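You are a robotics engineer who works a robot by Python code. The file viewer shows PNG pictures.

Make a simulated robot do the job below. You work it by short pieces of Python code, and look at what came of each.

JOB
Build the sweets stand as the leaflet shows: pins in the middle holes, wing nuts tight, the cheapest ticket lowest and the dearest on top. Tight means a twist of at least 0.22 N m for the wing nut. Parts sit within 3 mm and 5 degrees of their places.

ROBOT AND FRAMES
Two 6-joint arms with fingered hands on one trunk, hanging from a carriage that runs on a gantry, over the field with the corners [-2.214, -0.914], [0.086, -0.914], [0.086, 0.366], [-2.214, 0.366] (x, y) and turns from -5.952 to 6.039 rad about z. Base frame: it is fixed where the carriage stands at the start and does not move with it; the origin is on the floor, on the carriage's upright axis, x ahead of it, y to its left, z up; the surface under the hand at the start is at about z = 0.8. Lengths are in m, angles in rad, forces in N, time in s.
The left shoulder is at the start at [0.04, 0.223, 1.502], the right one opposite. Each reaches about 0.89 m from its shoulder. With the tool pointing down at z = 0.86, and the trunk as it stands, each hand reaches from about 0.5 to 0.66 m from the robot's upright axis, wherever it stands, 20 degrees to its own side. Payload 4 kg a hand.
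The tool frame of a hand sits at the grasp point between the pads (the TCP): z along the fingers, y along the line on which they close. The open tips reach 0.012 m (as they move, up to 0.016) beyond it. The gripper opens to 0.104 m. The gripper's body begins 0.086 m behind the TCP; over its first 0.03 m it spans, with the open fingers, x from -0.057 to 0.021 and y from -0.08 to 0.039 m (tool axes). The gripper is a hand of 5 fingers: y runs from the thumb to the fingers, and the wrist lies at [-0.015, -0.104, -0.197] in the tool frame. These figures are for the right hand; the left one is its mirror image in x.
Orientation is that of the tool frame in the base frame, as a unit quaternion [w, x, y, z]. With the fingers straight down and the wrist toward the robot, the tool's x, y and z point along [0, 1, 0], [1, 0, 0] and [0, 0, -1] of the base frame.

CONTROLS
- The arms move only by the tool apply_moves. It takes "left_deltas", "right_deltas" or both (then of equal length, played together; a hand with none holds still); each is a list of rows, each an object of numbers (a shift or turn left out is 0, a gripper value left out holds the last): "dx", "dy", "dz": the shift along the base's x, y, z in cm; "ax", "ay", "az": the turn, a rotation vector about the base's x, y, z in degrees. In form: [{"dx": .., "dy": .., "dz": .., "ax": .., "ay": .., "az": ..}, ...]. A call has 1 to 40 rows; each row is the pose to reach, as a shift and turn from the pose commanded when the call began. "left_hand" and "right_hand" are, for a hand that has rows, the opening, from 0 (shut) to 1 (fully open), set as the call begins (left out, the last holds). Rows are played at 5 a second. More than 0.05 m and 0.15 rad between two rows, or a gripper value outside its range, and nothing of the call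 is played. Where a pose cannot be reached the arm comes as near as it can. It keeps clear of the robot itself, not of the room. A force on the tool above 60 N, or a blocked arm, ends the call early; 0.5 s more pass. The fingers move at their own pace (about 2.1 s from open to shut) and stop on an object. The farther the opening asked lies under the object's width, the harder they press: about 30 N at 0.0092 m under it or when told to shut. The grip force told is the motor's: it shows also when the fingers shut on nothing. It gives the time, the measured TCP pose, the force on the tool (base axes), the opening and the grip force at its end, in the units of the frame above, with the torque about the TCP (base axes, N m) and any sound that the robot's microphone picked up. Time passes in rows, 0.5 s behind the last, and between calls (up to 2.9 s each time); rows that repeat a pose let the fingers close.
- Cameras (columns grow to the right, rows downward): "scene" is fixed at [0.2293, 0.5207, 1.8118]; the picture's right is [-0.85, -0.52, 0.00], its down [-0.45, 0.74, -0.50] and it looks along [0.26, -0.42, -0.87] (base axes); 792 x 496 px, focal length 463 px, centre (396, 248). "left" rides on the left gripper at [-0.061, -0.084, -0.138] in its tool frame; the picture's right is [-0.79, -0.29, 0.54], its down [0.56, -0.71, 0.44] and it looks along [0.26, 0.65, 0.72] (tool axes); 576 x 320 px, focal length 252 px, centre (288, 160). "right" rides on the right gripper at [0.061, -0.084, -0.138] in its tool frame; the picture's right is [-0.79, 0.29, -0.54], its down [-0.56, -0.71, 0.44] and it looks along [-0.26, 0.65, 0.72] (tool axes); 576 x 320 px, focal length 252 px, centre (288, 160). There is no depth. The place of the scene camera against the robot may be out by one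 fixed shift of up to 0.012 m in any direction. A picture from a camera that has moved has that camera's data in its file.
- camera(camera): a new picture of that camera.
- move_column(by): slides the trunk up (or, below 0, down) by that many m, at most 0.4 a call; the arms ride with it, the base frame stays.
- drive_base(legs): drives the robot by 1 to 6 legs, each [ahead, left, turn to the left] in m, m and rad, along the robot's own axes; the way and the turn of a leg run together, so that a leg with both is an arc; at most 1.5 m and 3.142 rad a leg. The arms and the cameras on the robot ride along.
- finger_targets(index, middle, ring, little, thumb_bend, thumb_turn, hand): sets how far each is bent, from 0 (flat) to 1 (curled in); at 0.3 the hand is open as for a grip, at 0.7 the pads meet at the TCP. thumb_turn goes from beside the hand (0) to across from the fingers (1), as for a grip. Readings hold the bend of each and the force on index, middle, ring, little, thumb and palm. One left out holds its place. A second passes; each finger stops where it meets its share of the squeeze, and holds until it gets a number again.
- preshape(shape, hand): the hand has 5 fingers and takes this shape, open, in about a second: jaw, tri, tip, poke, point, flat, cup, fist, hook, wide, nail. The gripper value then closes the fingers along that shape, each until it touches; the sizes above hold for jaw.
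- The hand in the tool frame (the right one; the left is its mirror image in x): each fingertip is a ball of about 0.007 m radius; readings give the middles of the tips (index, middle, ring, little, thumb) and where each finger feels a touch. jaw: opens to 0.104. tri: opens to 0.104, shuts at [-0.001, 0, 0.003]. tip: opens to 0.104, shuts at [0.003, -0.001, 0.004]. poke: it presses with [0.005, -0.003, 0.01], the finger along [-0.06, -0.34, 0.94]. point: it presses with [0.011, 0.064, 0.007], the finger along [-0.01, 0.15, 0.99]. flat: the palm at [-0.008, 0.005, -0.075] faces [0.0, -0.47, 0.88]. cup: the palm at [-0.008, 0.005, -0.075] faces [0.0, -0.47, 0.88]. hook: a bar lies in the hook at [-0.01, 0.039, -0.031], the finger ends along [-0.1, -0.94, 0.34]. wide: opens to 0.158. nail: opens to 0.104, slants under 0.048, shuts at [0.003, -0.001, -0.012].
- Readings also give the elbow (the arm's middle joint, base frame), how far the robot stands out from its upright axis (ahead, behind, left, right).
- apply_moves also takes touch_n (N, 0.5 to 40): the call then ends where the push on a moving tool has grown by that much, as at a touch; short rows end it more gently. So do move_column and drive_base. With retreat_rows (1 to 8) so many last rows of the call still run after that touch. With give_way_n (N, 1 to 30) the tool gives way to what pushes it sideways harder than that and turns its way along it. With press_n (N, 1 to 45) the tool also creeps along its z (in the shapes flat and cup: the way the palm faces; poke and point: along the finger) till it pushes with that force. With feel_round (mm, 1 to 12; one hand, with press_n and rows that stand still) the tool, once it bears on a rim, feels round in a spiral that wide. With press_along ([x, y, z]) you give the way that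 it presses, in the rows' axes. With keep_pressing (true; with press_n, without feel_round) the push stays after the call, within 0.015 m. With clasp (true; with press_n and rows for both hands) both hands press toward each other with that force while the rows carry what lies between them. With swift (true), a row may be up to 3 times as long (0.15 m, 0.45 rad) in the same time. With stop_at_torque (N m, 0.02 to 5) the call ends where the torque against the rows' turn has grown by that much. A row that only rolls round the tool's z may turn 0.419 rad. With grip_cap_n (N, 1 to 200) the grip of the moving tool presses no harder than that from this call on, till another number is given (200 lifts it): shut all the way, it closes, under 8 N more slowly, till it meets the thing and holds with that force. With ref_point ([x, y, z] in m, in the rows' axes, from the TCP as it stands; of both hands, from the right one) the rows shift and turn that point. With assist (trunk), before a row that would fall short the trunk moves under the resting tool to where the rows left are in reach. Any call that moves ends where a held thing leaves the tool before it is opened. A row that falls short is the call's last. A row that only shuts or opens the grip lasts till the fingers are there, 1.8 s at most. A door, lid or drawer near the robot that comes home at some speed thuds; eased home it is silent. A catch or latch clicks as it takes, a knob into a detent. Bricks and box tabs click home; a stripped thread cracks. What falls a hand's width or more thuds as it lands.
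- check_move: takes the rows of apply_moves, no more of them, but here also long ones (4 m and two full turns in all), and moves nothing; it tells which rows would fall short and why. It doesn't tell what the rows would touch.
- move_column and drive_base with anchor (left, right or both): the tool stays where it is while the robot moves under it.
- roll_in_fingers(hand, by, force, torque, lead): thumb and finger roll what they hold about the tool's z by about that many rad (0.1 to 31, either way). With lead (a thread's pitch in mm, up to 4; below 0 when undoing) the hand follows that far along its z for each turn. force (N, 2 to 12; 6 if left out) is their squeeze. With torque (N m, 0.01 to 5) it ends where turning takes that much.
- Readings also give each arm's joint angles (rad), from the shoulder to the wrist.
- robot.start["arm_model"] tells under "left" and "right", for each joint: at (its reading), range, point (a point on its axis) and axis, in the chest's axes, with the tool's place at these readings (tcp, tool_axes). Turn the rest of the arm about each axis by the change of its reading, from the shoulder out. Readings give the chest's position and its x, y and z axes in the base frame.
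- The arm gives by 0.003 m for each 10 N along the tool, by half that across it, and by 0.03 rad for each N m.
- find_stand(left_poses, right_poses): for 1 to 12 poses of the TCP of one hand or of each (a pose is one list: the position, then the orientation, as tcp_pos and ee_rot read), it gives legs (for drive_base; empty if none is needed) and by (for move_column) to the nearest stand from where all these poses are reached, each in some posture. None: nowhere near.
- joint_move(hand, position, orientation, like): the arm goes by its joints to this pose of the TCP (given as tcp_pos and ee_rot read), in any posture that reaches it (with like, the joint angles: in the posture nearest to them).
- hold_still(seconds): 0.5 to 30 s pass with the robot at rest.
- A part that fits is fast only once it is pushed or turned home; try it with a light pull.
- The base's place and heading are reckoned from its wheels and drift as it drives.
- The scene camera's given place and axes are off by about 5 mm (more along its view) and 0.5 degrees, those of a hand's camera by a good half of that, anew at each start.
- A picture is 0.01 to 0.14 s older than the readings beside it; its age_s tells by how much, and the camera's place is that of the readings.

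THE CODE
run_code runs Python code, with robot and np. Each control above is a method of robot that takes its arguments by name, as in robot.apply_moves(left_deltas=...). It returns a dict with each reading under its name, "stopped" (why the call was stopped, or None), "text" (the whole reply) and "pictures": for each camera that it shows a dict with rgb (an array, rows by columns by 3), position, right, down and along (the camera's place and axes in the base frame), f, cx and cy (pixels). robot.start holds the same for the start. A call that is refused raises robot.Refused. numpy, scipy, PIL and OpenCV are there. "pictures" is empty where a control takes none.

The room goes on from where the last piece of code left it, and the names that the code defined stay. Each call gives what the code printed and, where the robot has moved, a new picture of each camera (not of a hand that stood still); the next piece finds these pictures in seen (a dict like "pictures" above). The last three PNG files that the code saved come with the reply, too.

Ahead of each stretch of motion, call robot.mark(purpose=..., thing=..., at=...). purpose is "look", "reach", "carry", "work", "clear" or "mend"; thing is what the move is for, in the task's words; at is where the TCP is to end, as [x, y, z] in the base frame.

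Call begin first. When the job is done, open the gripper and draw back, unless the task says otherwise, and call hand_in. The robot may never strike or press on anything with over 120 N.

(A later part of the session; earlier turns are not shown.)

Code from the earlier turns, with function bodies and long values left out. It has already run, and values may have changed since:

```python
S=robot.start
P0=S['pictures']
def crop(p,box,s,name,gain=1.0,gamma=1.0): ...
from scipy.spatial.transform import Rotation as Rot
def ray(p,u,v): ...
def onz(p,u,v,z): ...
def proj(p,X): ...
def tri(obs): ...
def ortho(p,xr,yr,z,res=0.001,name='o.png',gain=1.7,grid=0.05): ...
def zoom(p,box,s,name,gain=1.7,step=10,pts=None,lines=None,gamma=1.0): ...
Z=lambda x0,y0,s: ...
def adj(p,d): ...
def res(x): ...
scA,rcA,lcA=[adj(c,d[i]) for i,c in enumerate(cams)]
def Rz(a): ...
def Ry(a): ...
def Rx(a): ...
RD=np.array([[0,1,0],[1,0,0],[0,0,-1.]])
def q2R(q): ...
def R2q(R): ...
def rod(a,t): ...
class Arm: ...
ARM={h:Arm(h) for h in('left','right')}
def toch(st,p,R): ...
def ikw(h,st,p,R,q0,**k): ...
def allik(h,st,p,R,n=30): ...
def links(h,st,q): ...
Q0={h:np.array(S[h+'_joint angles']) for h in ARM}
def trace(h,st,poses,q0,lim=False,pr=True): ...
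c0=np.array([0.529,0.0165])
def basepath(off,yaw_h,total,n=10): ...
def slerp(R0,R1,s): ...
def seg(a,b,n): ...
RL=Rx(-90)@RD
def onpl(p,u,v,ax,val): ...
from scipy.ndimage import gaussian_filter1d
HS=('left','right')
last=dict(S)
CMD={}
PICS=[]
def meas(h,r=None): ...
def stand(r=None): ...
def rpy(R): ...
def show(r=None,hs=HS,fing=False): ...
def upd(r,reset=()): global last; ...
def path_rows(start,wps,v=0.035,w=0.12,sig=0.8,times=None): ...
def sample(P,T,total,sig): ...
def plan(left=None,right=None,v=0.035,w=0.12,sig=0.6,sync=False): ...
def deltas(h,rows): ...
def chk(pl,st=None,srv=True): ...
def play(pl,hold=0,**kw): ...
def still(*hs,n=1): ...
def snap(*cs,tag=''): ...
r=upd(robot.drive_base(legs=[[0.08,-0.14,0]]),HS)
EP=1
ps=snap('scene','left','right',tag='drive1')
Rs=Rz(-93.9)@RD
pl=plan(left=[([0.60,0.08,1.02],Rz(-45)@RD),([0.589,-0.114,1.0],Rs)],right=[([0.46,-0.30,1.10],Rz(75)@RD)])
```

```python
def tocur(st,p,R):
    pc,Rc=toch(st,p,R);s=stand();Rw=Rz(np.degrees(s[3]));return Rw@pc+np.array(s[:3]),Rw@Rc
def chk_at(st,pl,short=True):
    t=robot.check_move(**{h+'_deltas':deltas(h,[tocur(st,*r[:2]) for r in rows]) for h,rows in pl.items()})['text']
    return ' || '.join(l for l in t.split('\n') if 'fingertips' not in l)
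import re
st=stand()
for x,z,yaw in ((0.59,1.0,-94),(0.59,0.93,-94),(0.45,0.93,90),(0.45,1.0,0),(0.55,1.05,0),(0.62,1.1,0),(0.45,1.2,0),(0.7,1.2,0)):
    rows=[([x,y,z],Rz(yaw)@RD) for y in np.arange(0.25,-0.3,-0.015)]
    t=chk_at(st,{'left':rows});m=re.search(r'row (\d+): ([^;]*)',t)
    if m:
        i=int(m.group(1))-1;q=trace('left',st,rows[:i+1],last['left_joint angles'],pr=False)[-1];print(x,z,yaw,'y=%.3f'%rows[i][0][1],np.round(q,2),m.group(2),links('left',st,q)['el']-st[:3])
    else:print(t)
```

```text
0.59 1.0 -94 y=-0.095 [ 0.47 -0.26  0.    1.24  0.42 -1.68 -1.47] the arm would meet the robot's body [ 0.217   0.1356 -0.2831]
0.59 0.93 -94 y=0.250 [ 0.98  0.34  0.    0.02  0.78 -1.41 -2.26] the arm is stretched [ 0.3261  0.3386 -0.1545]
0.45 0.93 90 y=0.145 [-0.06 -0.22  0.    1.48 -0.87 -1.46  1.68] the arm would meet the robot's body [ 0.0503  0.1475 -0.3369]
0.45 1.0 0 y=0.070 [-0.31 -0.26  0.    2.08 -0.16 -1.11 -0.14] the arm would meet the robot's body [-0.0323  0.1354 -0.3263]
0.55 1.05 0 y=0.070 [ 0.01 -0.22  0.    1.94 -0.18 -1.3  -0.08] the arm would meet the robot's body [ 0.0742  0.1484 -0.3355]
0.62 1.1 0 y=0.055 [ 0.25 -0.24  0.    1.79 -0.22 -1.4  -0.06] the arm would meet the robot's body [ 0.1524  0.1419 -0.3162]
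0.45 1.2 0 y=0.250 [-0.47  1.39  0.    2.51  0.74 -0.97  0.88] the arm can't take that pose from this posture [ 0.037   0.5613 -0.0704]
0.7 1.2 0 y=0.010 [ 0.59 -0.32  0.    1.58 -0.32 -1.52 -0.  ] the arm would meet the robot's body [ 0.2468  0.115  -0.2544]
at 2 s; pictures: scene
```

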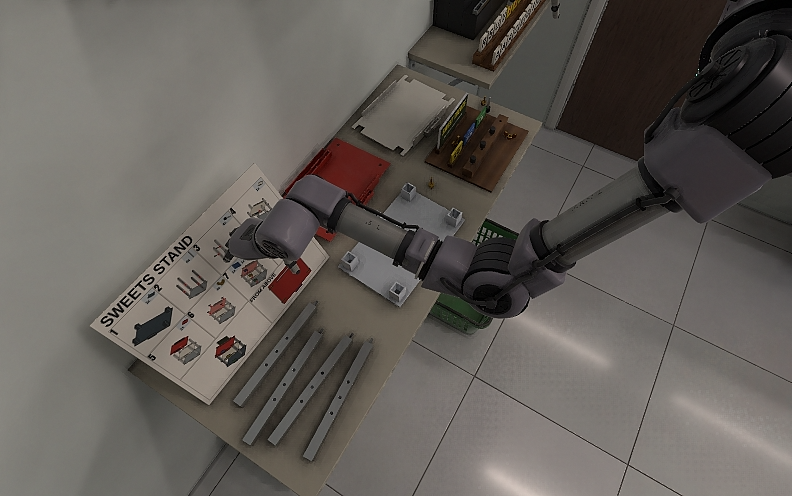

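```python
for h in HS:
    ARM[h].eff=ARM[h].rng.copy();ARM[h].eff[1,0]=-0.2;ARM[h].eff[3,0]=0.3
def _m(s,q):return np.minimum(q-s.eff[:,0],s.eff[:,1]-q)[s.idx].min()
Arm.margin=_m
def evalpath(h,st,poses,qseed=None):
    qs=np.array(trace(h,st,poses,Q0[h] if qseed is None else qseed,pr=False))
    err=max(np.linalg.norm(links(h,st,q)['tcp']-r[0]) for q,r in zip(qs,poses))
    ms=[ARM[h].margin(q) for q in qs];i=int(np.argmin(ms))
    return (ms[i] if err<0.002 else -9),qs
home=([0.5,0.3,0.9],RD)
c1=np.array([0.487,0.05])
for y0,yaw in ((-0.144,0),(-0.18,0),(-0.144,-6),(-0.06,0),(0.0,0)):
  for z in (1.30,1.36,1.42):
    st=[0.0773,y0,z,np.radians(yaw)]
    pa=basepath([0.07,-0.125,0.828],-90,183.9,7);o=['turn %.2f'%evalpath('left',st,seg(home,pa[0],2)+pa[1:])[0]]
    o.append('pick %.2f'%evalpath('left',st,[([0.623,0.37,0.811],RD),([0.566,0.42,0.811],RD),([0.45,0.38,0.811],RD)])[0])
    for sx,sy in((0.557,-0.075),(0.417,-0.075),(0.557,0.175),(0.417,0.175)):
        B=([sx,sy,1.02],RL);m,qs=evalpath('left',st,seg(home,B,4)+[([sx,sy,0.96],RL)]);o.append('%.2f(q5 %.2f q6 %.2f)'%(m,qs[-1][4],qs[-1][5]))
    print(y0,yaw,z,*o)
```

```text
-0.144 0 1.3 turn -0.11 pick 0.61 0.30(q5 1.49 q6 -0.92) 0.11(q5 1.59 q6 -0.82) 0.37(q5 2.40 q6 -1.04) -9.00(q5 3.01 q6 -0.94)
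-0.144 0 1.36 turn -0.07 pick 0.70 0.31(q5 1.64 q6 -0.92) 0.27(q5 1.74 q6 -0.85) 0.47(q5 2.32 q6 -1.19) -0.15(q5 2.74 q6 -1.06)
-0.144 0 1.42 turn -0.04 pick 0.42 0.32(q5 1.79 q6 -0.95) 0.36(q5 1.87 q6 -0.91) 0.46(q5 2.24 q6 -1.37) 0.12(q5 2.57 q6 -1.22)
-0.18 0 1.3 turn -0.03 pick 0.60 0.41(q5 1.63 q6 -0.88) -9.00(q5 1.80 q6 -0.71) 0.31(q5 2.44 q6 -1.14) -9.00(q5 3.04 q6 -1.05)
-0.18 0 1.36 turn -0.01 pick 0.63 0.42(q5 1.76 q6 -0.91) 0.31(q5 1.92 q6 -0.80) 0.42(q5 2.34 q6 -1.29) -0.18(q5 2.77 q6 -1.16)
-0.18 0 1.42 turn 0.02 pick -9.00 0.40(q5 1.88 q6 -0.97) 0.48(q5 2.01 q6 -0.90) 0.04(q5 2.15 q6 -1.56) 0.09(q5 2.58 q6 -1.32)
-0.144 -6 1.3 turn -0.00 pick -9.00 -9.00(q5 1.60 q6 -0.75) -9.00(q5 -1.16 q6 0.80) -9.00(q5 4.70 q6 -1.67) -9.00(q5 4.45 q6 -1.67)
-0.144 -6 1.36 turn 0.02 pick 0.53 0.43(q5 1.77 q6 -0.78) 0.23(q5 1.93 q6 -0.69) -0.75(q5 1.67 q6 1.77) -9.00(q5 -0.39 q6 1.16)
-0.144 -6 1.42 turn 0.04 pick 0.58 0.42(q5 1.93 q6 -0.86) 0.42(q5 2.05 q6 -0.80) 0.31(q5 2.42 q6 -1.32) -0.14(q5 2.77 q6 -1.20)
-0.06 0 1.3 turn -0.29 pick 0.53 -0.05(q5 1.23 q6 -1.00) -0.18(q5 1.26 q6 -1.08) 0.33(q5 2.17 q6 -0.88) -0.45(q5 1.40 q6 1.51)
-0.06 0 1.36 turn -0.22 pick 0.56 0.02(q5 1.40 q6 -0.94) -0.06(q5 1.42 q6 -0.99) 0.46(q5 2.17 q6 -1.01) 0.08(q5 2.55 q6 -0.86)
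-0.06 0 1.42 turn -0.16 pick 0.51 0.07(q5 1.59 q6 -0.92) 0.03(q5 1.60 q6 -0.96) 0.62(q5 2.17 q6 -1.14) 0.31(q5 2.43 q6 -1.03)
0.0 0 1.3 turn -0.47 pick 0.45 -0.27(q5 1.08 q6 -1.02) -0.53(q5 1.08 q6 -1.21) 0.26(q5 1.93 q6 -0.84) 0.15(q5 2.40 q6 -0.61)
0.0 0 1.36 turn -0.37 pick 0.43 -0.17(q5 1.27 q6 -0.94) -0.34(q5 1.26 q6 -1.07) 0.40(q5 2.00 q6 -0.93) 0.29(q5 2.30 q6 -0.78)
0.0 0 1.42 turn -9.00 pick 0.40 -0.09(q5 1.49 q6 -0.89) -0.19(q5 1.45 q6 -0.98) 0.50(q5 2.05 q6 -1.05) 0.45(q5 2.26 q6 -0.94)
at 2 s; pictures: none, as the robot has not moved
```

```python
def basepath2(off,Rh,total,n,c1):
    out=[]
    for s in np.linspace(0,1,n):
        k=min(1,s*5);k=k*k*(3-2*k);c=c0+(np.array(c1)-c0)*k;a=-3.9+total*s
        out.append((np.r_[c,0]+Rz(a)@np.array(off),Rz(a)@Rh))
    return out
for z in (1.40,1.42,1.44):
  for pit in (0,3,6):
    st=[0.0773,-0.1443,z,0.0022]
    Rh=Rz(-90)@Ry(-pit)@RD
    pa=basepath2([0.068,-0.125,0.828],Rh,183.9,12,[0.487,0.055])
    up=(pa[0][0]+[0,0,0.07],pa[0][1]);up2=(pa[-1][0]+[0,0,0.05],pa[-1][1])
    rows=seg(home,up,3)+pa+[up2]
    m,qs=evalpath('left',st,rows);print(z,pit,np.round(qs[[2,3,-2,-1],1],2),np.round(qs[3,3],2),chk_at(st,{'left':rows})[:150])
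```

```text
1.4 0 [-0.29 -0.26 -0.15 -0.17] 0.93 left hand would fall short: row 3, 4 (row 3: the arm would meet the robot's body; short by 0.053 m and 0.209 rad; another posture of the arm reaches t
1.4 3 [-0.27 -0.23 -0.16 -0.19] 0.93 left hand would fall short: row 3, 4 (row 3: the arm would meet the robot's body; short by 0.029 m and 0.122 rad; another posture of the arm reaches t
1.4 6 [-0.24 -0.21 -0.18 -0.21] 0.91 left hand would fall short: row 16 (row 16: the arm would meet the robot's body; short by 0.009 m and 0.0 rad; another posture of the arm reaches the 
1.42 0 [-0.28 -0.24 -0.14 -0.16] 0.81 left hand would fall short: row 3, 4 (row 3: the arm would meet the robot's body; short by 0.045 m and 0.175 rad; another posture of the arm reaches t
1.42 3 [-0.26 -0.22 -0.15 -0.18] 0.8 left hand would fall short: row 3 (row 3: the arm would meet the robot's body; short by 0.01 m and 0.035 rad; another posture of the arm reaches the l
1.42 6 [-0.23 -0.2  -0.17 -0.19] 0.78 every row is in reach
1.44 0 [-0.27 -0.23 -0.13 -0.15] 0.65 left hand would fall short: row 3 (row 3: the arm would meet the robot's body; short by 0.032 m and 0.122 rad; another posture of the arm reaches the 
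1.44 3 [-0.25 -0.21 -0.14 -0.17] 0.63 every row is in reach
1.44 6 [-0.22 -0.19 -0.16 -0.18] 0.58 every row is in reach
at 2 s; pictures: scene
```

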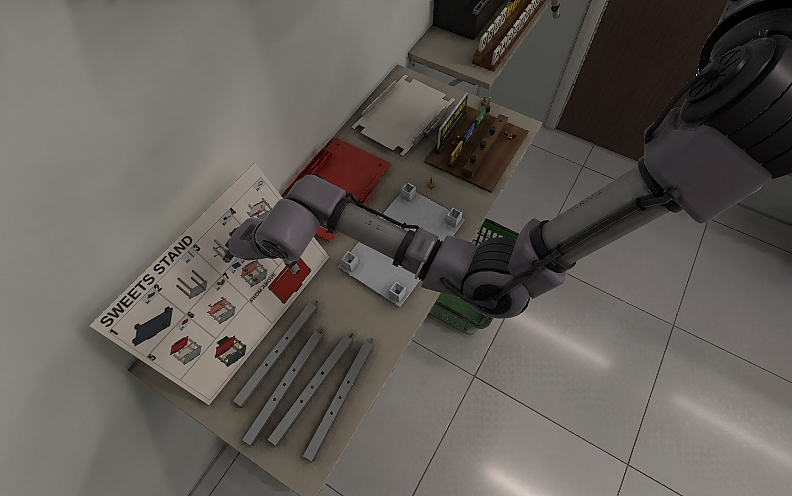

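```python
Rh=Rz(-90)@Ry(-5)@RD;Rs=Rz(-3.9)@Rh
pl=plan(left=[([0.61,0.10,1.015],Rz(-45)@RD),([0.589,-0.095,0.99],Rs)],right=[([0.46,-0.31,1.09],Rz(70)@RD)])
chk(pl)
t=robot.check_move(**{h+'_deltas':deltas(h,r) for h,r in pl.items()})['text']
if 'short' not in t:
    robot.mark(purpose='reach',thing='base of the stand',at=[0.589,-0.114,0.828])
    play(pl,left_hand=0.5);show()
    pa1=snap('left','right',tag='hover_hi')
    upd(robot.move_column(by=-0.072),HS);show()
    pa2=snap('scene','left','right',tag='hover')
```

```text
left 17 rows; err 0.000 min margin -0.01 min|q6| 1.07 max dq 0.11 end [ 0.47 -0.21  0.    1.21  0.55 -1.65 -1.49]
right 17 rows; err 0.000 min margin 0.12 min|q6| 1.02 max dq 0.10 end [ 0.01 -0.02  0.    2.2   0.62 -1.89 -0.93]
every row is in reach
left fingertips at the last pose, as now bent (base frame): [[0.573, -0.151, 0.993], [0.594, -0.153, 0.992], [0.615, -0.155, 0.996], [0.64, -0.151, 1.013], [0.592, -0.035, 0.984]]
right fingertips at the last pose, as now bent (base frame): [[0.469, -0.251, 1.087], [0.489, -0.257, 1.086], [0.509, -0.265, 1.09], [0.53, -0.276, 1.108], [0.44, -0.365, 1.088]]
t 5.5 stopped: None | stand [ 0.0776 -0.1445  1.502   0.0022]
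  left [ 0.5887 -0.0933  0.9913] [ -0.2  -4.6 -93.9] F [0.1, 0.2, -0.4] T [-0.02, 0.0, -0.01] w 0.0517 g 0.1 q [ 0.46 -0.21  0.    1.22  0.54 -1.66 -1.49]
  right [ 0.4595 -0.3086  1.0914] [ 0.1  0.2 70. ] F [0.6, 0.6, 0.1] T [-0.01, 0.01, 0.01] w 0.1036 g 0.0 q [ 0.   -0.04  0.    2.21  0.59 -1.9  -0.94]
   left joints allow a turn about the tool's z of: [0.873, -0.175] | right joints allow a turn about the tool's z of: [0.349, -0.175]
t 6.9 stopped: None | stand [ 0.0796 -0.1448  1.4303  0.0022]
  left [ 0.5881 -0.0948  0.9189] [ -0.3  -4.7 -93.8] F [0.5, -0.2, -0.1] T [-0.02, 0.02, -0.04] w 0.0517 g 0.0 q [ 0.46 -0.21  0.    1.22  0.54 -1.66 -1.49]
  right [ 0.4596 -0.3091  1.0187] [ 0.1  0.2 69.9] F [0.4, 0.1, 0.3] T [-0.03, 0.0, -0.01] w 0.1036 g 0.0 q [ 0.   -0.04  0.    2.21  0.6  -1.9  -0.93]
at 7 s; pictures: scene, right, left
```

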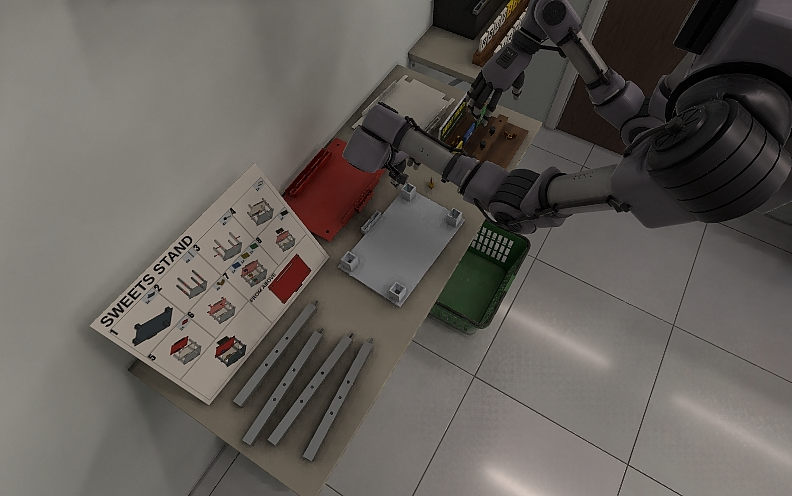

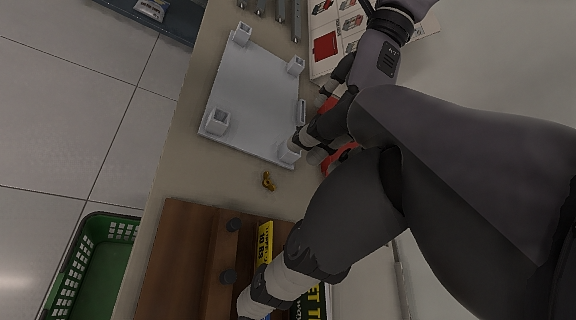

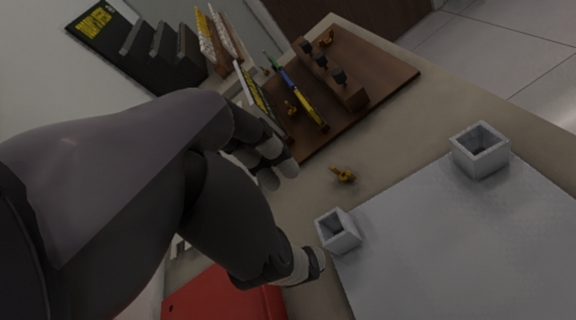

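```python
def boxlines(c,half,R=np.eye(3)):
    c=np.array(c,float);V=[c+R@(np.array(half)*[i,j,k]) for i in(-1,1) for j in(-1,1) for k in(-1,1)]
    return [(V[a],V[b]) for a in range(8) for b in range(a+1,8) if bin(a^b).count('1')==1]
def baselines(cx,cy,yaw):
    R=Rz(yaw);c=np.array([cx,cy,0]);L=boxlines(c+[0,0,0.804],[0.09,0.145,0.004],R)
    for i in(-1,1):
        for j in(-1,1):L+=boxlines(c+R@[0.07*i,0.125*j,0.8255],[0.0135,0.0135,0.0175],R)
    return L
L=baselines(0.529,0.0165,-3.9)
zoom(pa2[1],(290,100,530,280),6,'a.png',lines=L,gain=2);
zoom(pa2[2],(180,0,330,200),6,'b.png',lines=L,gain=2);
zoom(pa1[0],(280,80,560,320),5,'c.png',lines=L,gain=2);
for p in PICS:
    if p['cam']!='scene':
        pp,R=meas(p['cam'],p['r']);print(p['i'],p['cam'],R.T@(p['position']-pp),R.T@p['along'],R.T@p['right'],p['age_s'])
```

```text
1 right [ 0.0616 -0.0846 -0.1365] [-0.2574  0.6457  0.7189] [-0.7886  0.2895 -0.5425] 0.088
2 left [-0.0611 -0.0848 -0.138 ] [0.2546 0.648  0.7178] [-0.7899 -0.2888  0.541 ] 0.108
4 left [-0.0606 -0.0852 -0.1392] [0.2564 0.6455 0.7195] [-0.7904 -0.2884  0.5404] 0.106
5 right [ 0.0621 -0.0845 -0.1378] [-0.2542  0.6466  0.7193] [-0.7897  0.2906 -0.5403] 0.085
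6 left [-0.0611 -0.0826 -0.1382] [0.2555 0.6488 0.7167] [-0.7893 -0.2881  0.5423] 0.11
7 right [ 0.0619 -0.0823 -0.1365] [-0.2586  0.6466  0.7176] [-0.7892  0.2869 -0.5429] 0.09
9 left [-0.0613 -0.0827 -0.138 ] [0.2593 0.6459 0.7181] [-0.7872 -0.2893  0.5445] 0.104
10 right [ 0.0628 -0.0816 -0.1371] [-0.2577  0.6481  0.7166] [-0.7878  0.2886 -0.5442] 0.084
at 7 s; pictures: a.png, b.png, c.png
```

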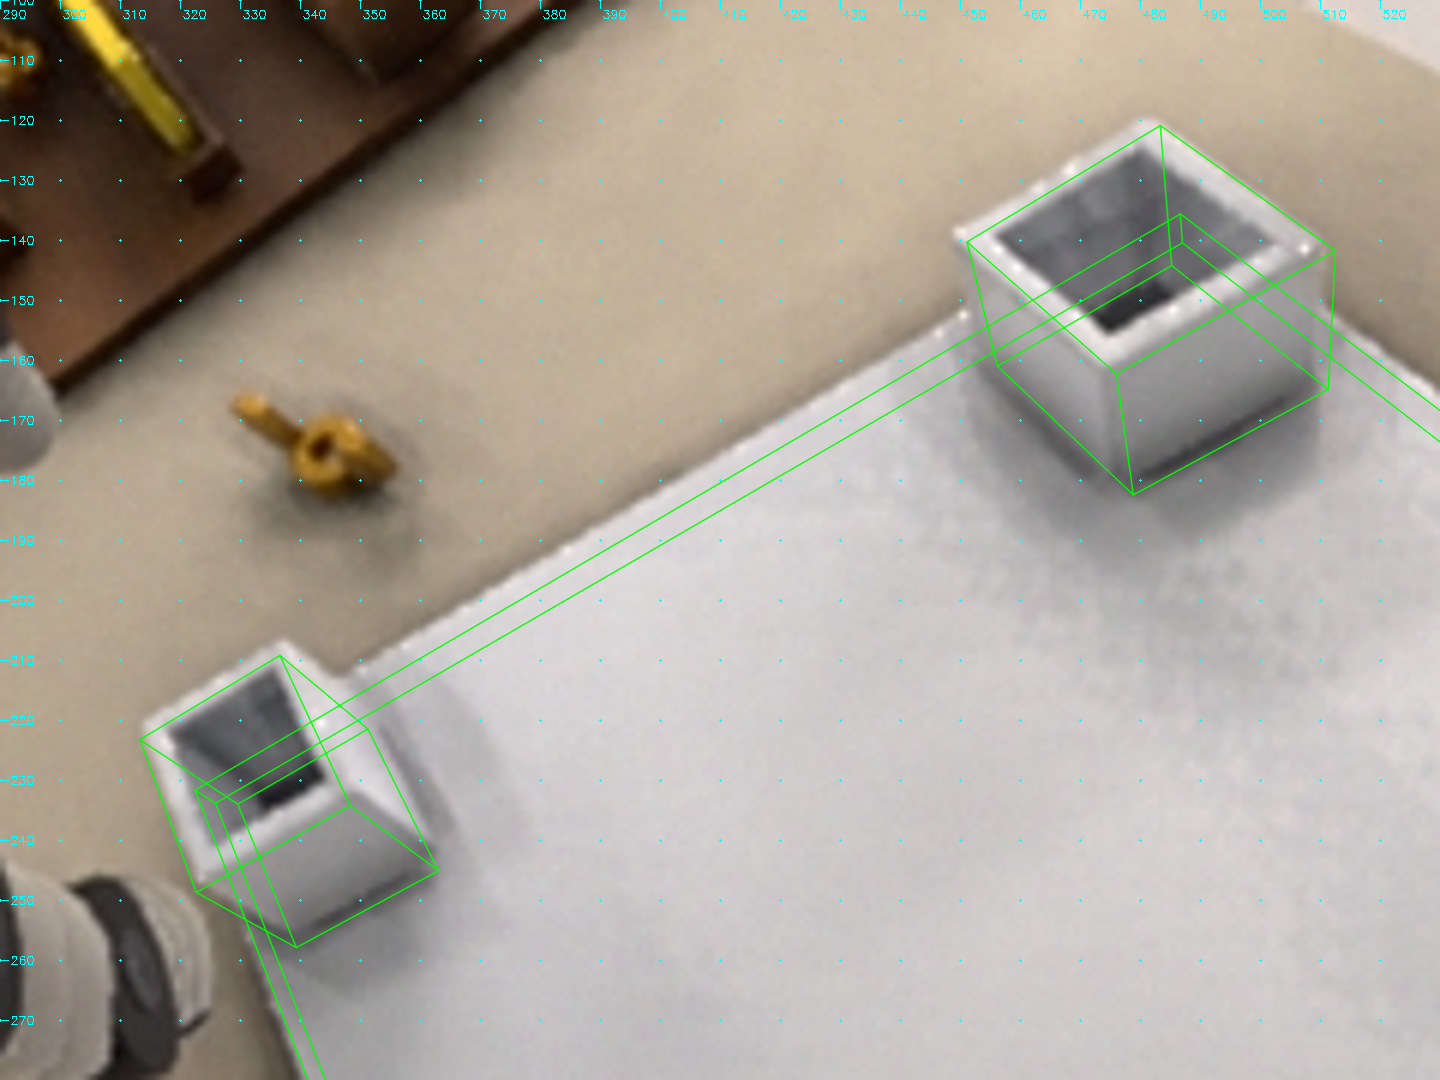

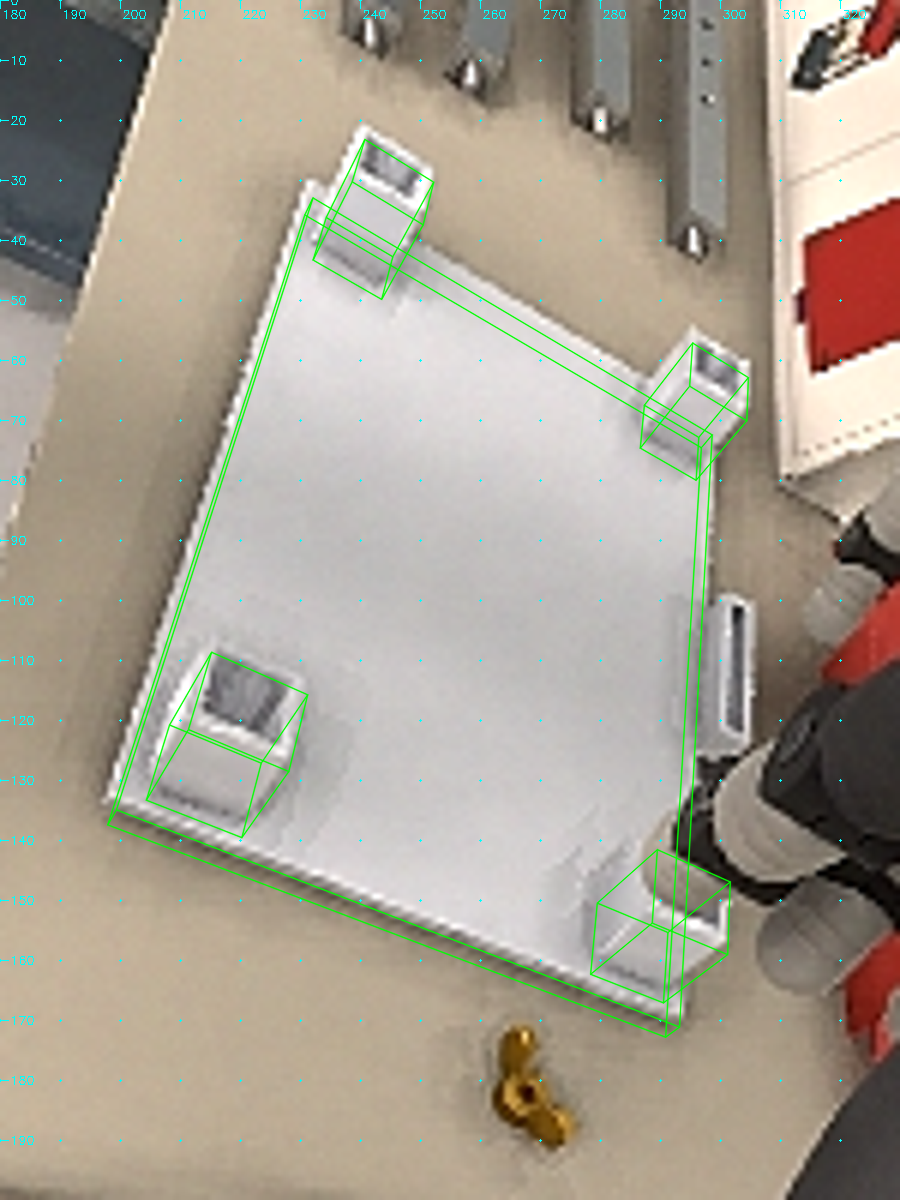

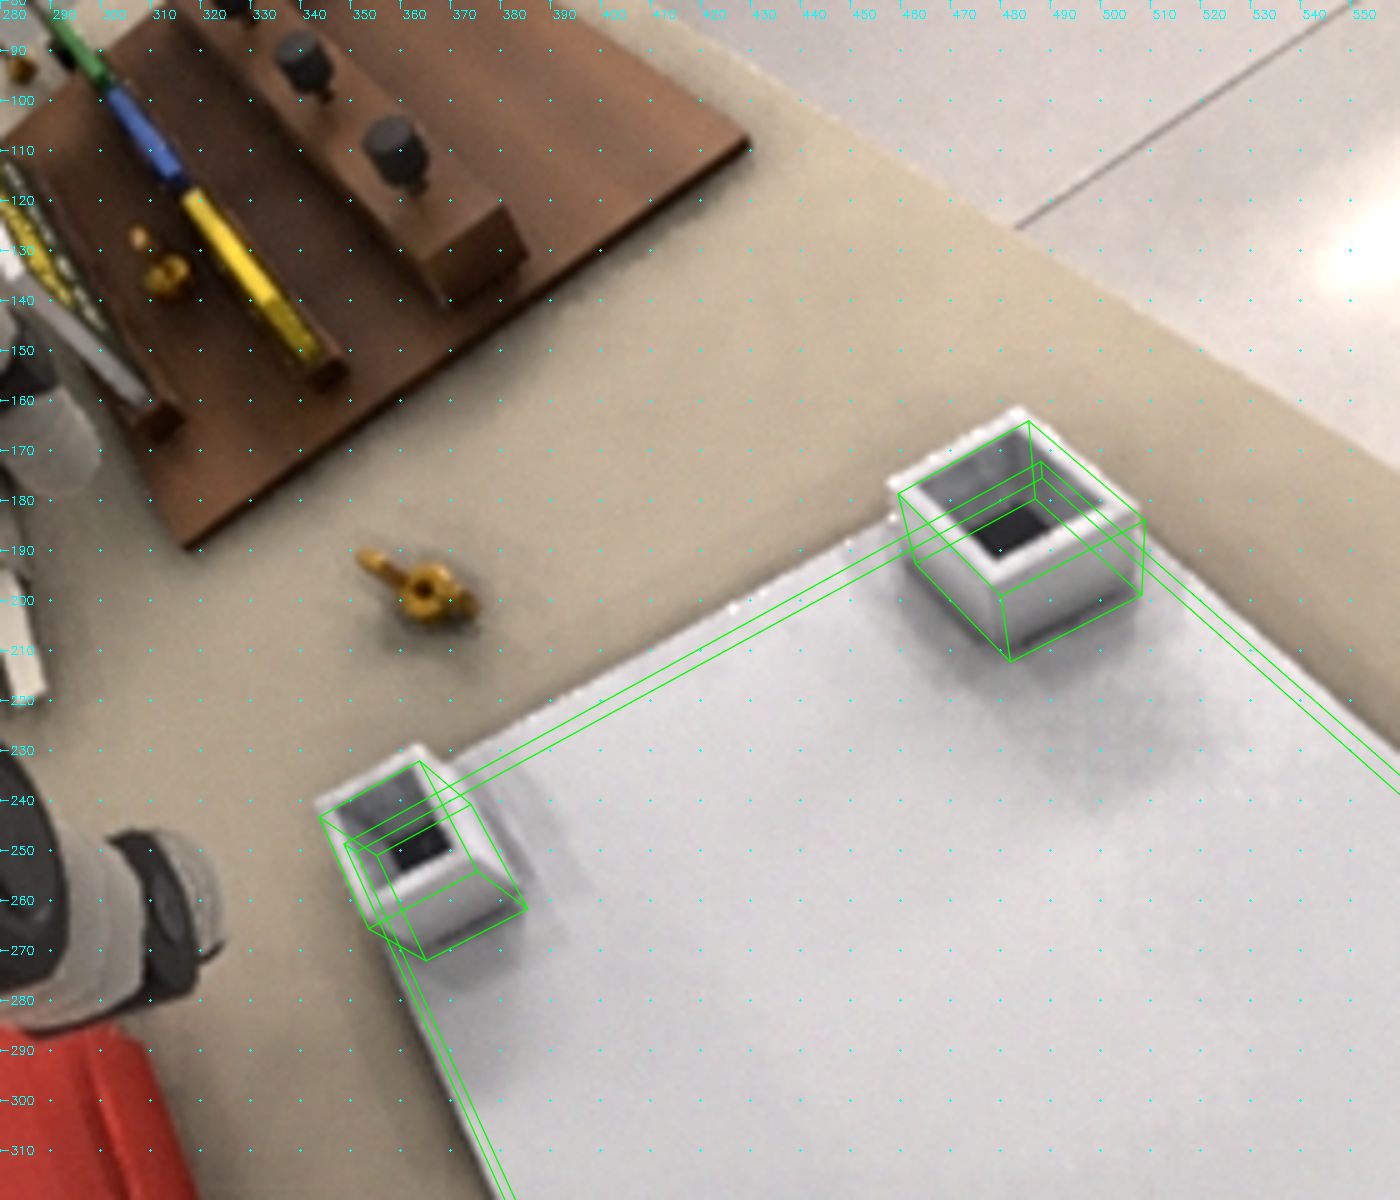

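```python
print(PICS[9]['position']-PICS[6]['position'],PICS[10]['position']-PICS[7]['position'],PICS[9]['along']-PICS[6]['along'])
def camT(p):
    R=np.array([p['right'],p['down'],p['along']]).T;U,_,V=np.linalg.svd(R);return np.array(p['position'],float),U@V
MT={}
def fitmount():
    for h in HS:
        ts=[];Rs_=[];seenk=set()
        for p in PICS:
            if p['cam']==h:
                k=tuple(p['r'][h+'_tcp_pos'])
                if k in seenk:continue
                seenk.add(k);pp,R=meas(h,p['r']);c,Rc=camT(p);Rs_.append(R.T@Rc)
        Rm=Rot.from_matrix(Rs_).mean().as_matrix()
        MT[h]=(np.array([-0.061 if h=='left' else 0.061,-0.084,-0.138]),Rm)
fitmount()
def tcp_of(p):
    t,Rm=MT[p['cam']];c,Rc=camT(p);R=Rc@Rm.T;return c-R@t,R
def sync(*hs,tag=''):
    o=[]
    for h in hs:
        p=snap(h,tag=tag);CMD[h]=tcp_of(p);o.append(p)
    return o
for i in (6,7,9,10):print(tcp_of(PICS[i])[0],rpy(tcp_of(PICS[i])[1]))
CMD['left']=tcp_of(PICS[9]);CMD['right']=tcp_of(PICS[10])
G=np.array([0.588,-0.1135,0.828])
pl=plan(left=[(G+[0,0.002,0.045],Rs),(G,Rs,0.018)]);chk(pl)
r=play(pl);show(hs=['left'])
if not r['stopped'] and np.linalg.norm(r['left_force'])<4:
    play(still('left'),left_hand=0.0);show(hs=['left'],fing=True)
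    pg=snap('left','right',tag='gripbase')
```

```text
[-0.0007 -0.0012 -0.0726] [-0.0006  0.0006 -0.0721] [ 0.0039  0.0016 -0.0007]
[ 0.5883 -0.095   0.9917] [ -0.2  -4.7 -93.9]
[ 0.4594 -0.3068  1.0899] [ 0.1  0.2 69.8]
[ 0.5882 -0.0958  0.9191] [ -0.1  -4.6 -93.8]
[ 0.459  -0.3061  1.018 ] [-0.   0.2 69.9]
left 7 rows; err 0.000 min margin -0.02 min|q6| 1.33 max dq 0.13 end [ 0.57 -0.2   0.    0.73  0.58 -1.33 -1.68]
every row is in reach
left fingertips at the last pose, as now bent (base frame): [[0.576, -0.145, 0.827], [0.595, -0.146, 0.827], [0.614, -0.148, 0.831], [0.635, -0.148, 0.843], [0.59, -0.078, 0.821]]
t 8.8 stopped: None | stand [ 0.0795 -0.1448  1.4303  0.0022]
  left [ 0.5879 -0.1109  0.8268] [  0.1  -5.2 -93.8] F [0.1, 0.4, -0.3] T [-0.02, -0.03, -0.02] w 0.0517 g 0.0 q [ 0.57 -0.2   0.    0.73  0.59 -1.33 -1.68]
   left joints allow a turn about the tool's z of: [0.175, -0.349]
t 10.7 stopped: None | stand [ 0.0795 -0.1446  1.4303  0.0023]
  left [ 0.5869 -0.1112  0.8277] [  0.1  -5.2 -93.8] F [0.2, 1.4, 0.1] T [0.02, 0.0, 0.04] w 0.0234 g 29.8 q [ 0.57 -0.2   0.    0.73  0.59 -1.33 -1.68]
    ff [13.4, 6.8, 0.0, 0.0, 21.3, 0.1] tips [[-0.007, 0.0209, 0.0038], [0.0089, 0.0208, 0.0039], [0.0275, 0.0152, 0.0003], [0.0457, 0.0162, -0.011], [0.0005, -0.0173, 0.0022]]
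   left joints allow a turn about the tool's z of: [0.175, -0.349]
at 11 s; pictures: scene, left
```

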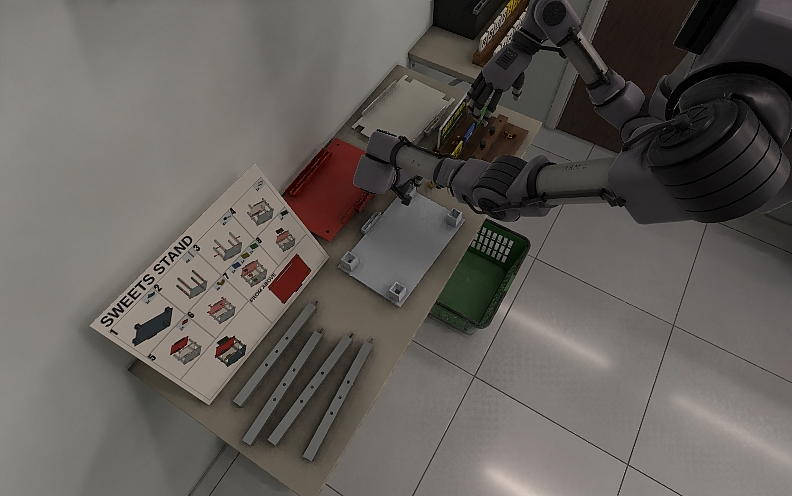

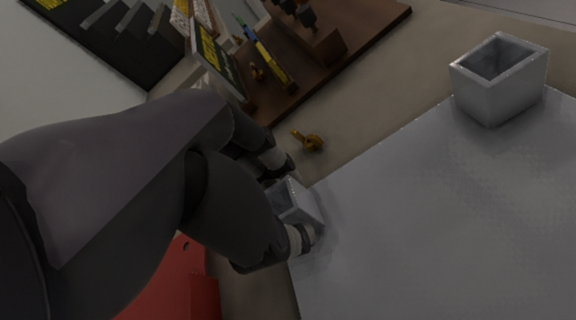

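```python
c1=np.array([0.487,0.055])
p0,R0=CMD['left'];off=Rz(3.9)@(p0-np.r_[c0,0]);Rh0=Rz(3.9)@R0
def bp(s):
    k=min(1,s*5);k=k*(2-k);c=c0+(c1-c0)*k;a=-3.9+183.9*s
    return (np.r_[c,0]+Rz(a)@off,Rz(a)@Rh0)
robot.mark(purpose='work',thing='base of the stand: turn its ticket slot to the front',at=[float(x) for x in bp(1)[0]])
pl={'left':[bp(s) for s in (0.004,0.012,0.024,0.04,0.06,0.08)]};chk(pl)
r=play(pl,touch_n=18);show(hs=['left'],fing=True)
pg=snap('scene','left','right',tag='turn1')
k=0.4*(2-0.4);cc=c0+(c1-c0)*k
zoom(pg[0],(320,160,490,320),6,'a.png',lines=baselines(*cc,-3.9+183.9*.08)) if False else None
def fixs(p):
    q=dict(p);q.update({k:scA[k] for k in('position','right','down','along')});return q
zoom(fixs(pg[0]),(320,160,490,320),6,'a.png',lines=baselines(*cc,-3.9+183.9*.08));
```

```text
left 6 rows; err 0.000 min margin 0.00 min|q6| 1.29 max dq 0.06 end [ 0.42 -0.14  0.    0.99  0.61 -1.29 -1.47]
every row is in reach
left fingertips at the last pose, as now bent (base frame): [[0.589, -0.09, 0.826], [0.606, -0.087, 0.826], [0.621, -0.078, 0.829], [0.64, -0.074, 0.841], [0.589, -0.052, 0.824]]
t 13.1 stopped: None | stand [ 0.08   -0.1469  1.4306  0.0023]
  left [ 0.5924 -0.0771  0.8284] [  0.   -6.1 -79.7] F [4.7, -12.8, -0.8] T [0.0, 0.02, -0.23] w 0.0221 g 30.5 q [ 0.43 -0.14  0.    0.98  0.63 -1.28 -1.49]
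    ff [20.3, 15.3, 0.0, 0.0, 22.5, 0.0] tips [[-0.0082, 0.0226, 0.0052], [0.0101, 0.026, 0.0054], [0.0271, 0.014, -0.0003], [0.0459, 0.0151, -0.0124], [0.0024, -0.0131, 0.0017]]
   left joints allow a turn about the tool's z of: [0.524, -0.524]
at 13 s; pictures: scene, left, a.png
```

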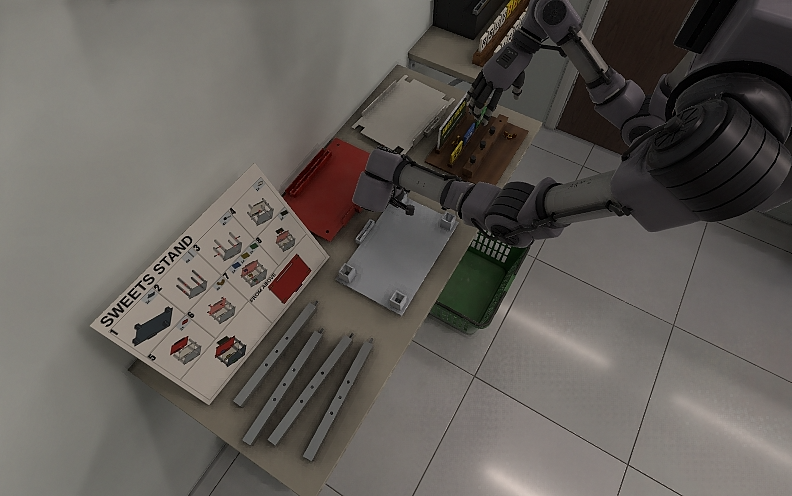

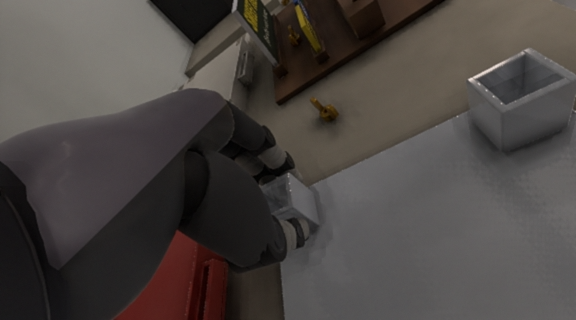

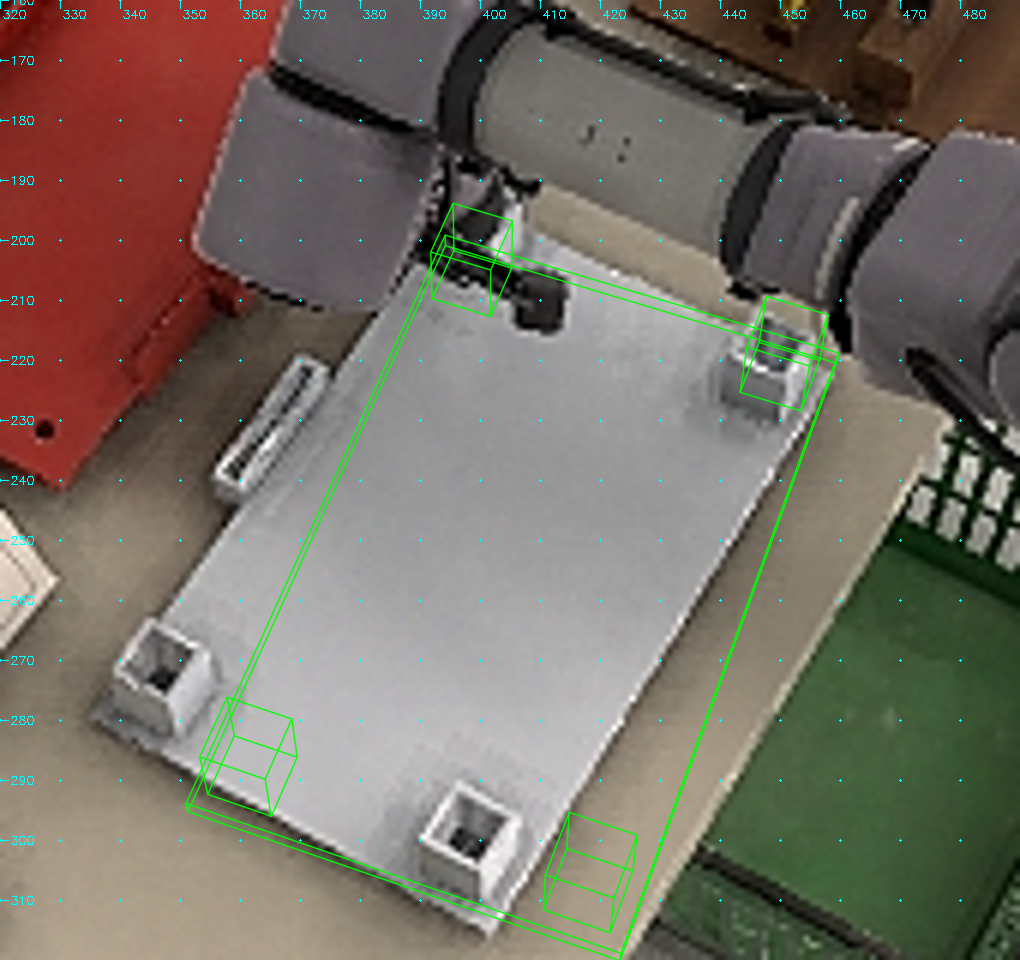

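```python
sc1=fixs(pg[0])
z6=Z(320,160,6)
for n,pp in dict(FL=[(155,618),(213,657),(170,703),(112,665)],NL=[(457,782),(520,820),(478,870),(419,832)]).items():
    Q=np.array([onz(sc1,*z6(*q),0.8435) for q in pp]);print(n,Q.mean(0))
zoom(pg[2],(170,0,330,200),6,'a.png',gain=2);
zoom(pg[1],(430,30,576,170),7,'b.png',gain=2);
```

```text
FL [0.5934 0.1662 0.8435]
NL [0.4553 0.1645 0.8435]
at 13 s; pictures: a.png, b.png
```

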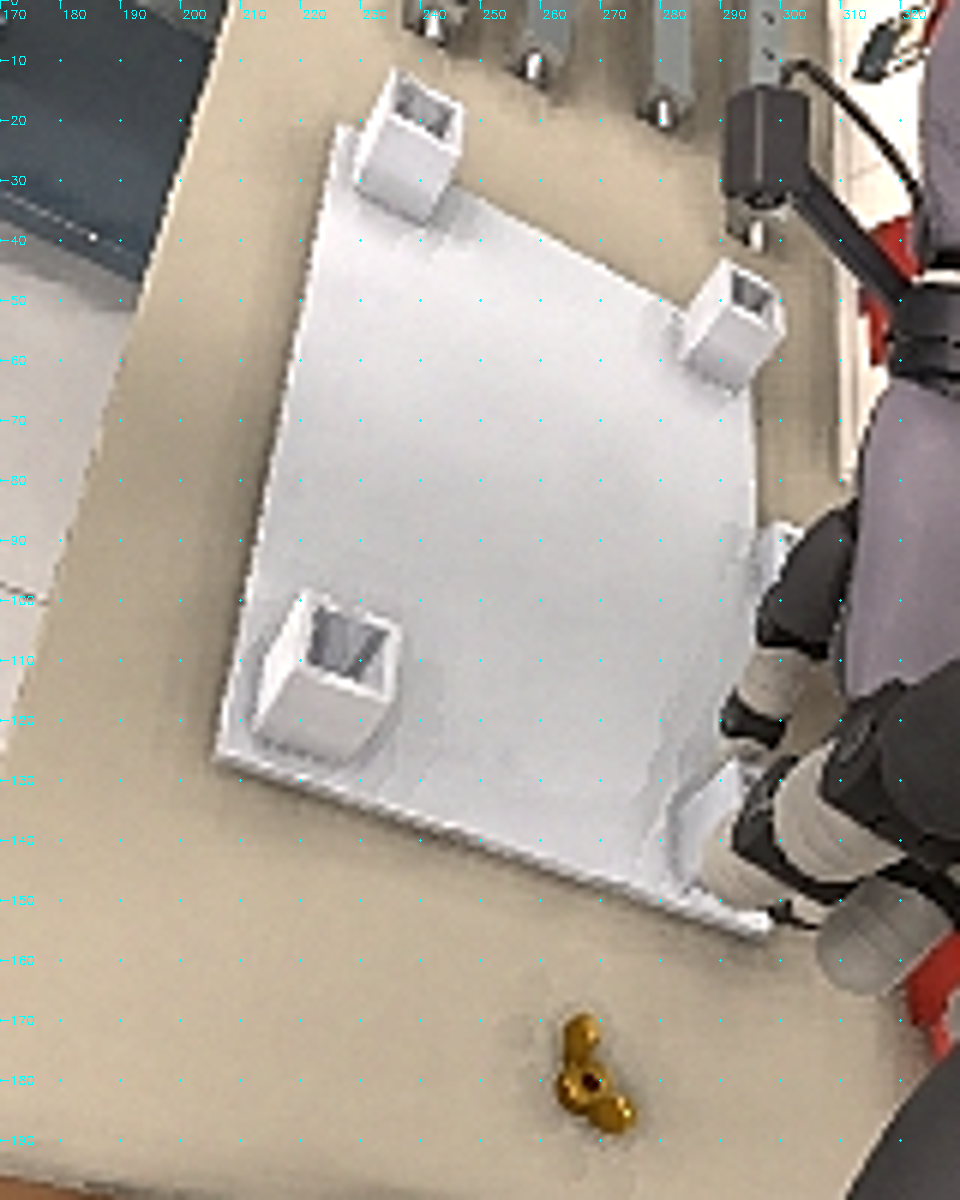

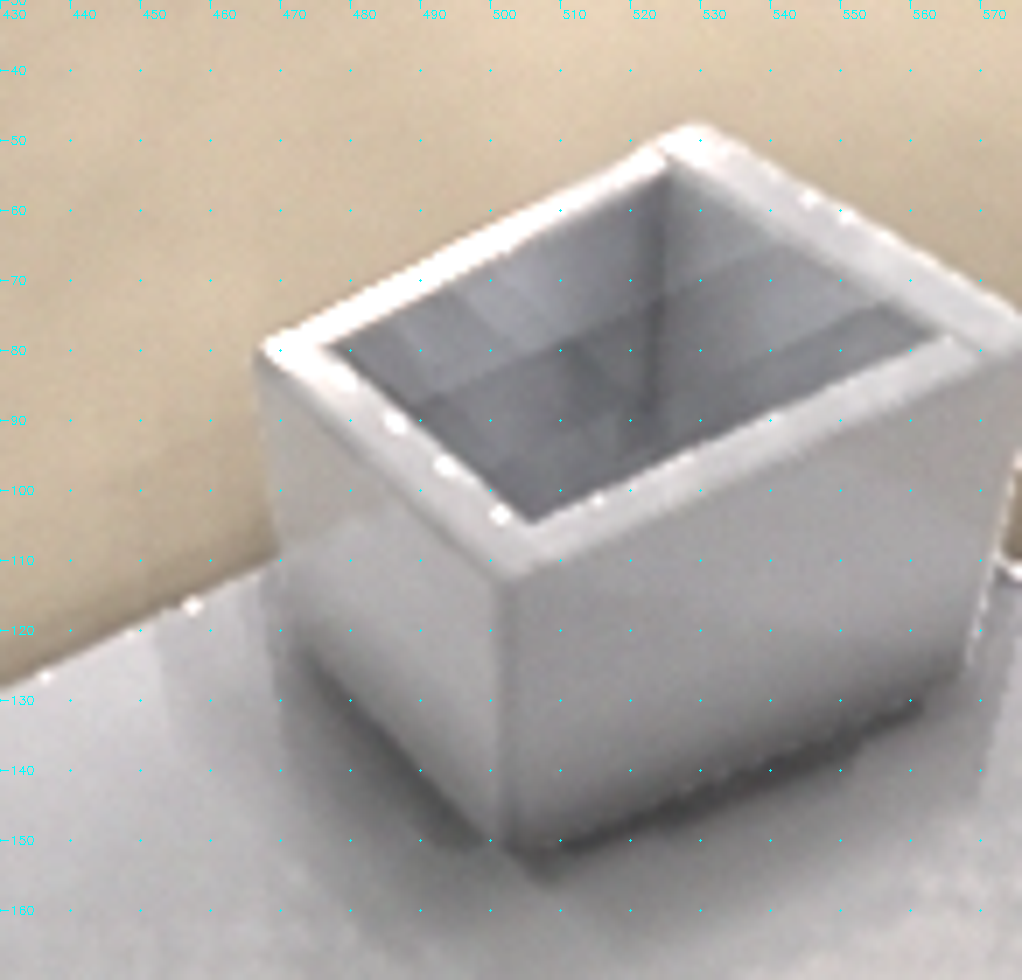

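```python
def align(a,b):
    a=np.array(a,float)/np.linalg.norm(a);b=np.array(b,float)/np.linalg.norm(b);c=np.cross(a,b);n=np.linalg.norm(c)
    return np.eye(3) if n<1e-9 else rod(c/n,np.arctan2(n,a@b))
SG={'left':-1,'right':1}
def poke(h,tip,yaw):
    f=np.array([-0.06*SG[h],-0.34,0.94]);R=Rz(yaw)@align(RD@f,[0,0,-1])@RD
    return (np.array(tip,float)-R@np.array([0.005*SG[h],-0.003,0.01]),R)
def stroke(h,ca,cb,a0,a1,off,y0,y1,n,z=0.824):
    o=[]
    for s in np.linspace(0,1,n):
        k=min(1,s*2.5);k=k*(2-k);c=np.array(ca)+(np.array(cb)-np.array(ca))*k
        o.append(poke(h,np.r_[c,z]+Rz(a0+(a1-a0)*s)@np.r_[off,0],y0+(y1-y0)*s))
    return o
cA=np.array([0.526,0.0404]);cB=np.array([0.487,0.04])
QN={'left':np.array([0.1,0.1,0,1.5,0.4,-1.2,-0.8]),'right':np.array([0.1,0.1,0,1.5,0.4,-1.2,-0.8])}
for z in (1.36,1.43):
  st=[0.08,0.04,z,0]
  for nm,tip in (('FL',[0.593,0.166]),('near',[0.362,0.11]),('far',[0.612,0.11]),('NL',[0.417,0.165])):
    o=[]
    for yw in (-30,-45,-60,-75,-90,-105):
        m,qs=evalpath('left',st,[poke('left',tip+[0.824],yw)],QN['left']);o.append('%d: %.2f/%.2f'%(yw,m,qs[0][3]))
    print(z,nm,o)
```

```text
1.36 FL ['-30: 0.09/1.67', '-45: 0.20/1.60', '-60: 0.26/1.46', '-75: 0.28/1.26', '-90: 0.26/0.99', '-105: 0.04/0.34']
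1.36 near ['-30: -0.22/2.16', '-45: -0.06/2.15', '-60: 0.05/2.11', '-75: 0.11/2.03', '-90: 0.12/1.94', '-105: 0.07/1.82']
1.36 far ['-30: -0.05/1.57', '-45: 0.05/1.51', '-60: 0.13/1.38', '-75: 0.16/1.17', '-90: 0.16/0.85', '-105: -9.00/0.02']
1.36 NL ['-30: 0.04/2.10', '-45: 0.19/2.07', '-60: 0.29/2.00', '-75: 0.33/1.91', '-90: 0.31/1.79', '-105: 0.10/1.66']
1.43 FL ['-30: 0.12/1.42', '-45: 0.21/1.33', '-60: 0.26/1.15', '-75: 0.27/0.86', '-90: -9.00/0.27', '-105: -9.00/0.28']
1.43 near ['-30: -0.09/1.92', '-45: 0.02/1.90', '-60: 0.10/1.85', '-75: 0.14/1.78', '-90: 0.14/1.67', '-105: 0.10/1.55']
1.43 far ['-30: 0.00/1.32', '-45: 0.09/1.23', '-60: 0.15/1.05', '-75: 0.17/0.71', '-90: -9.00/0.18', '-105: -9.00/0.22']
1.43 NL ['-30: 0.10/1.86', '-45: 0.21/1.82', '-60: 0.28/1.75', '-75: 0.30/1.64', '-90: 0.29/1.51', '-105: 0.22/1.36']
at 13 s; pictures: none, as the robot has not moved
```

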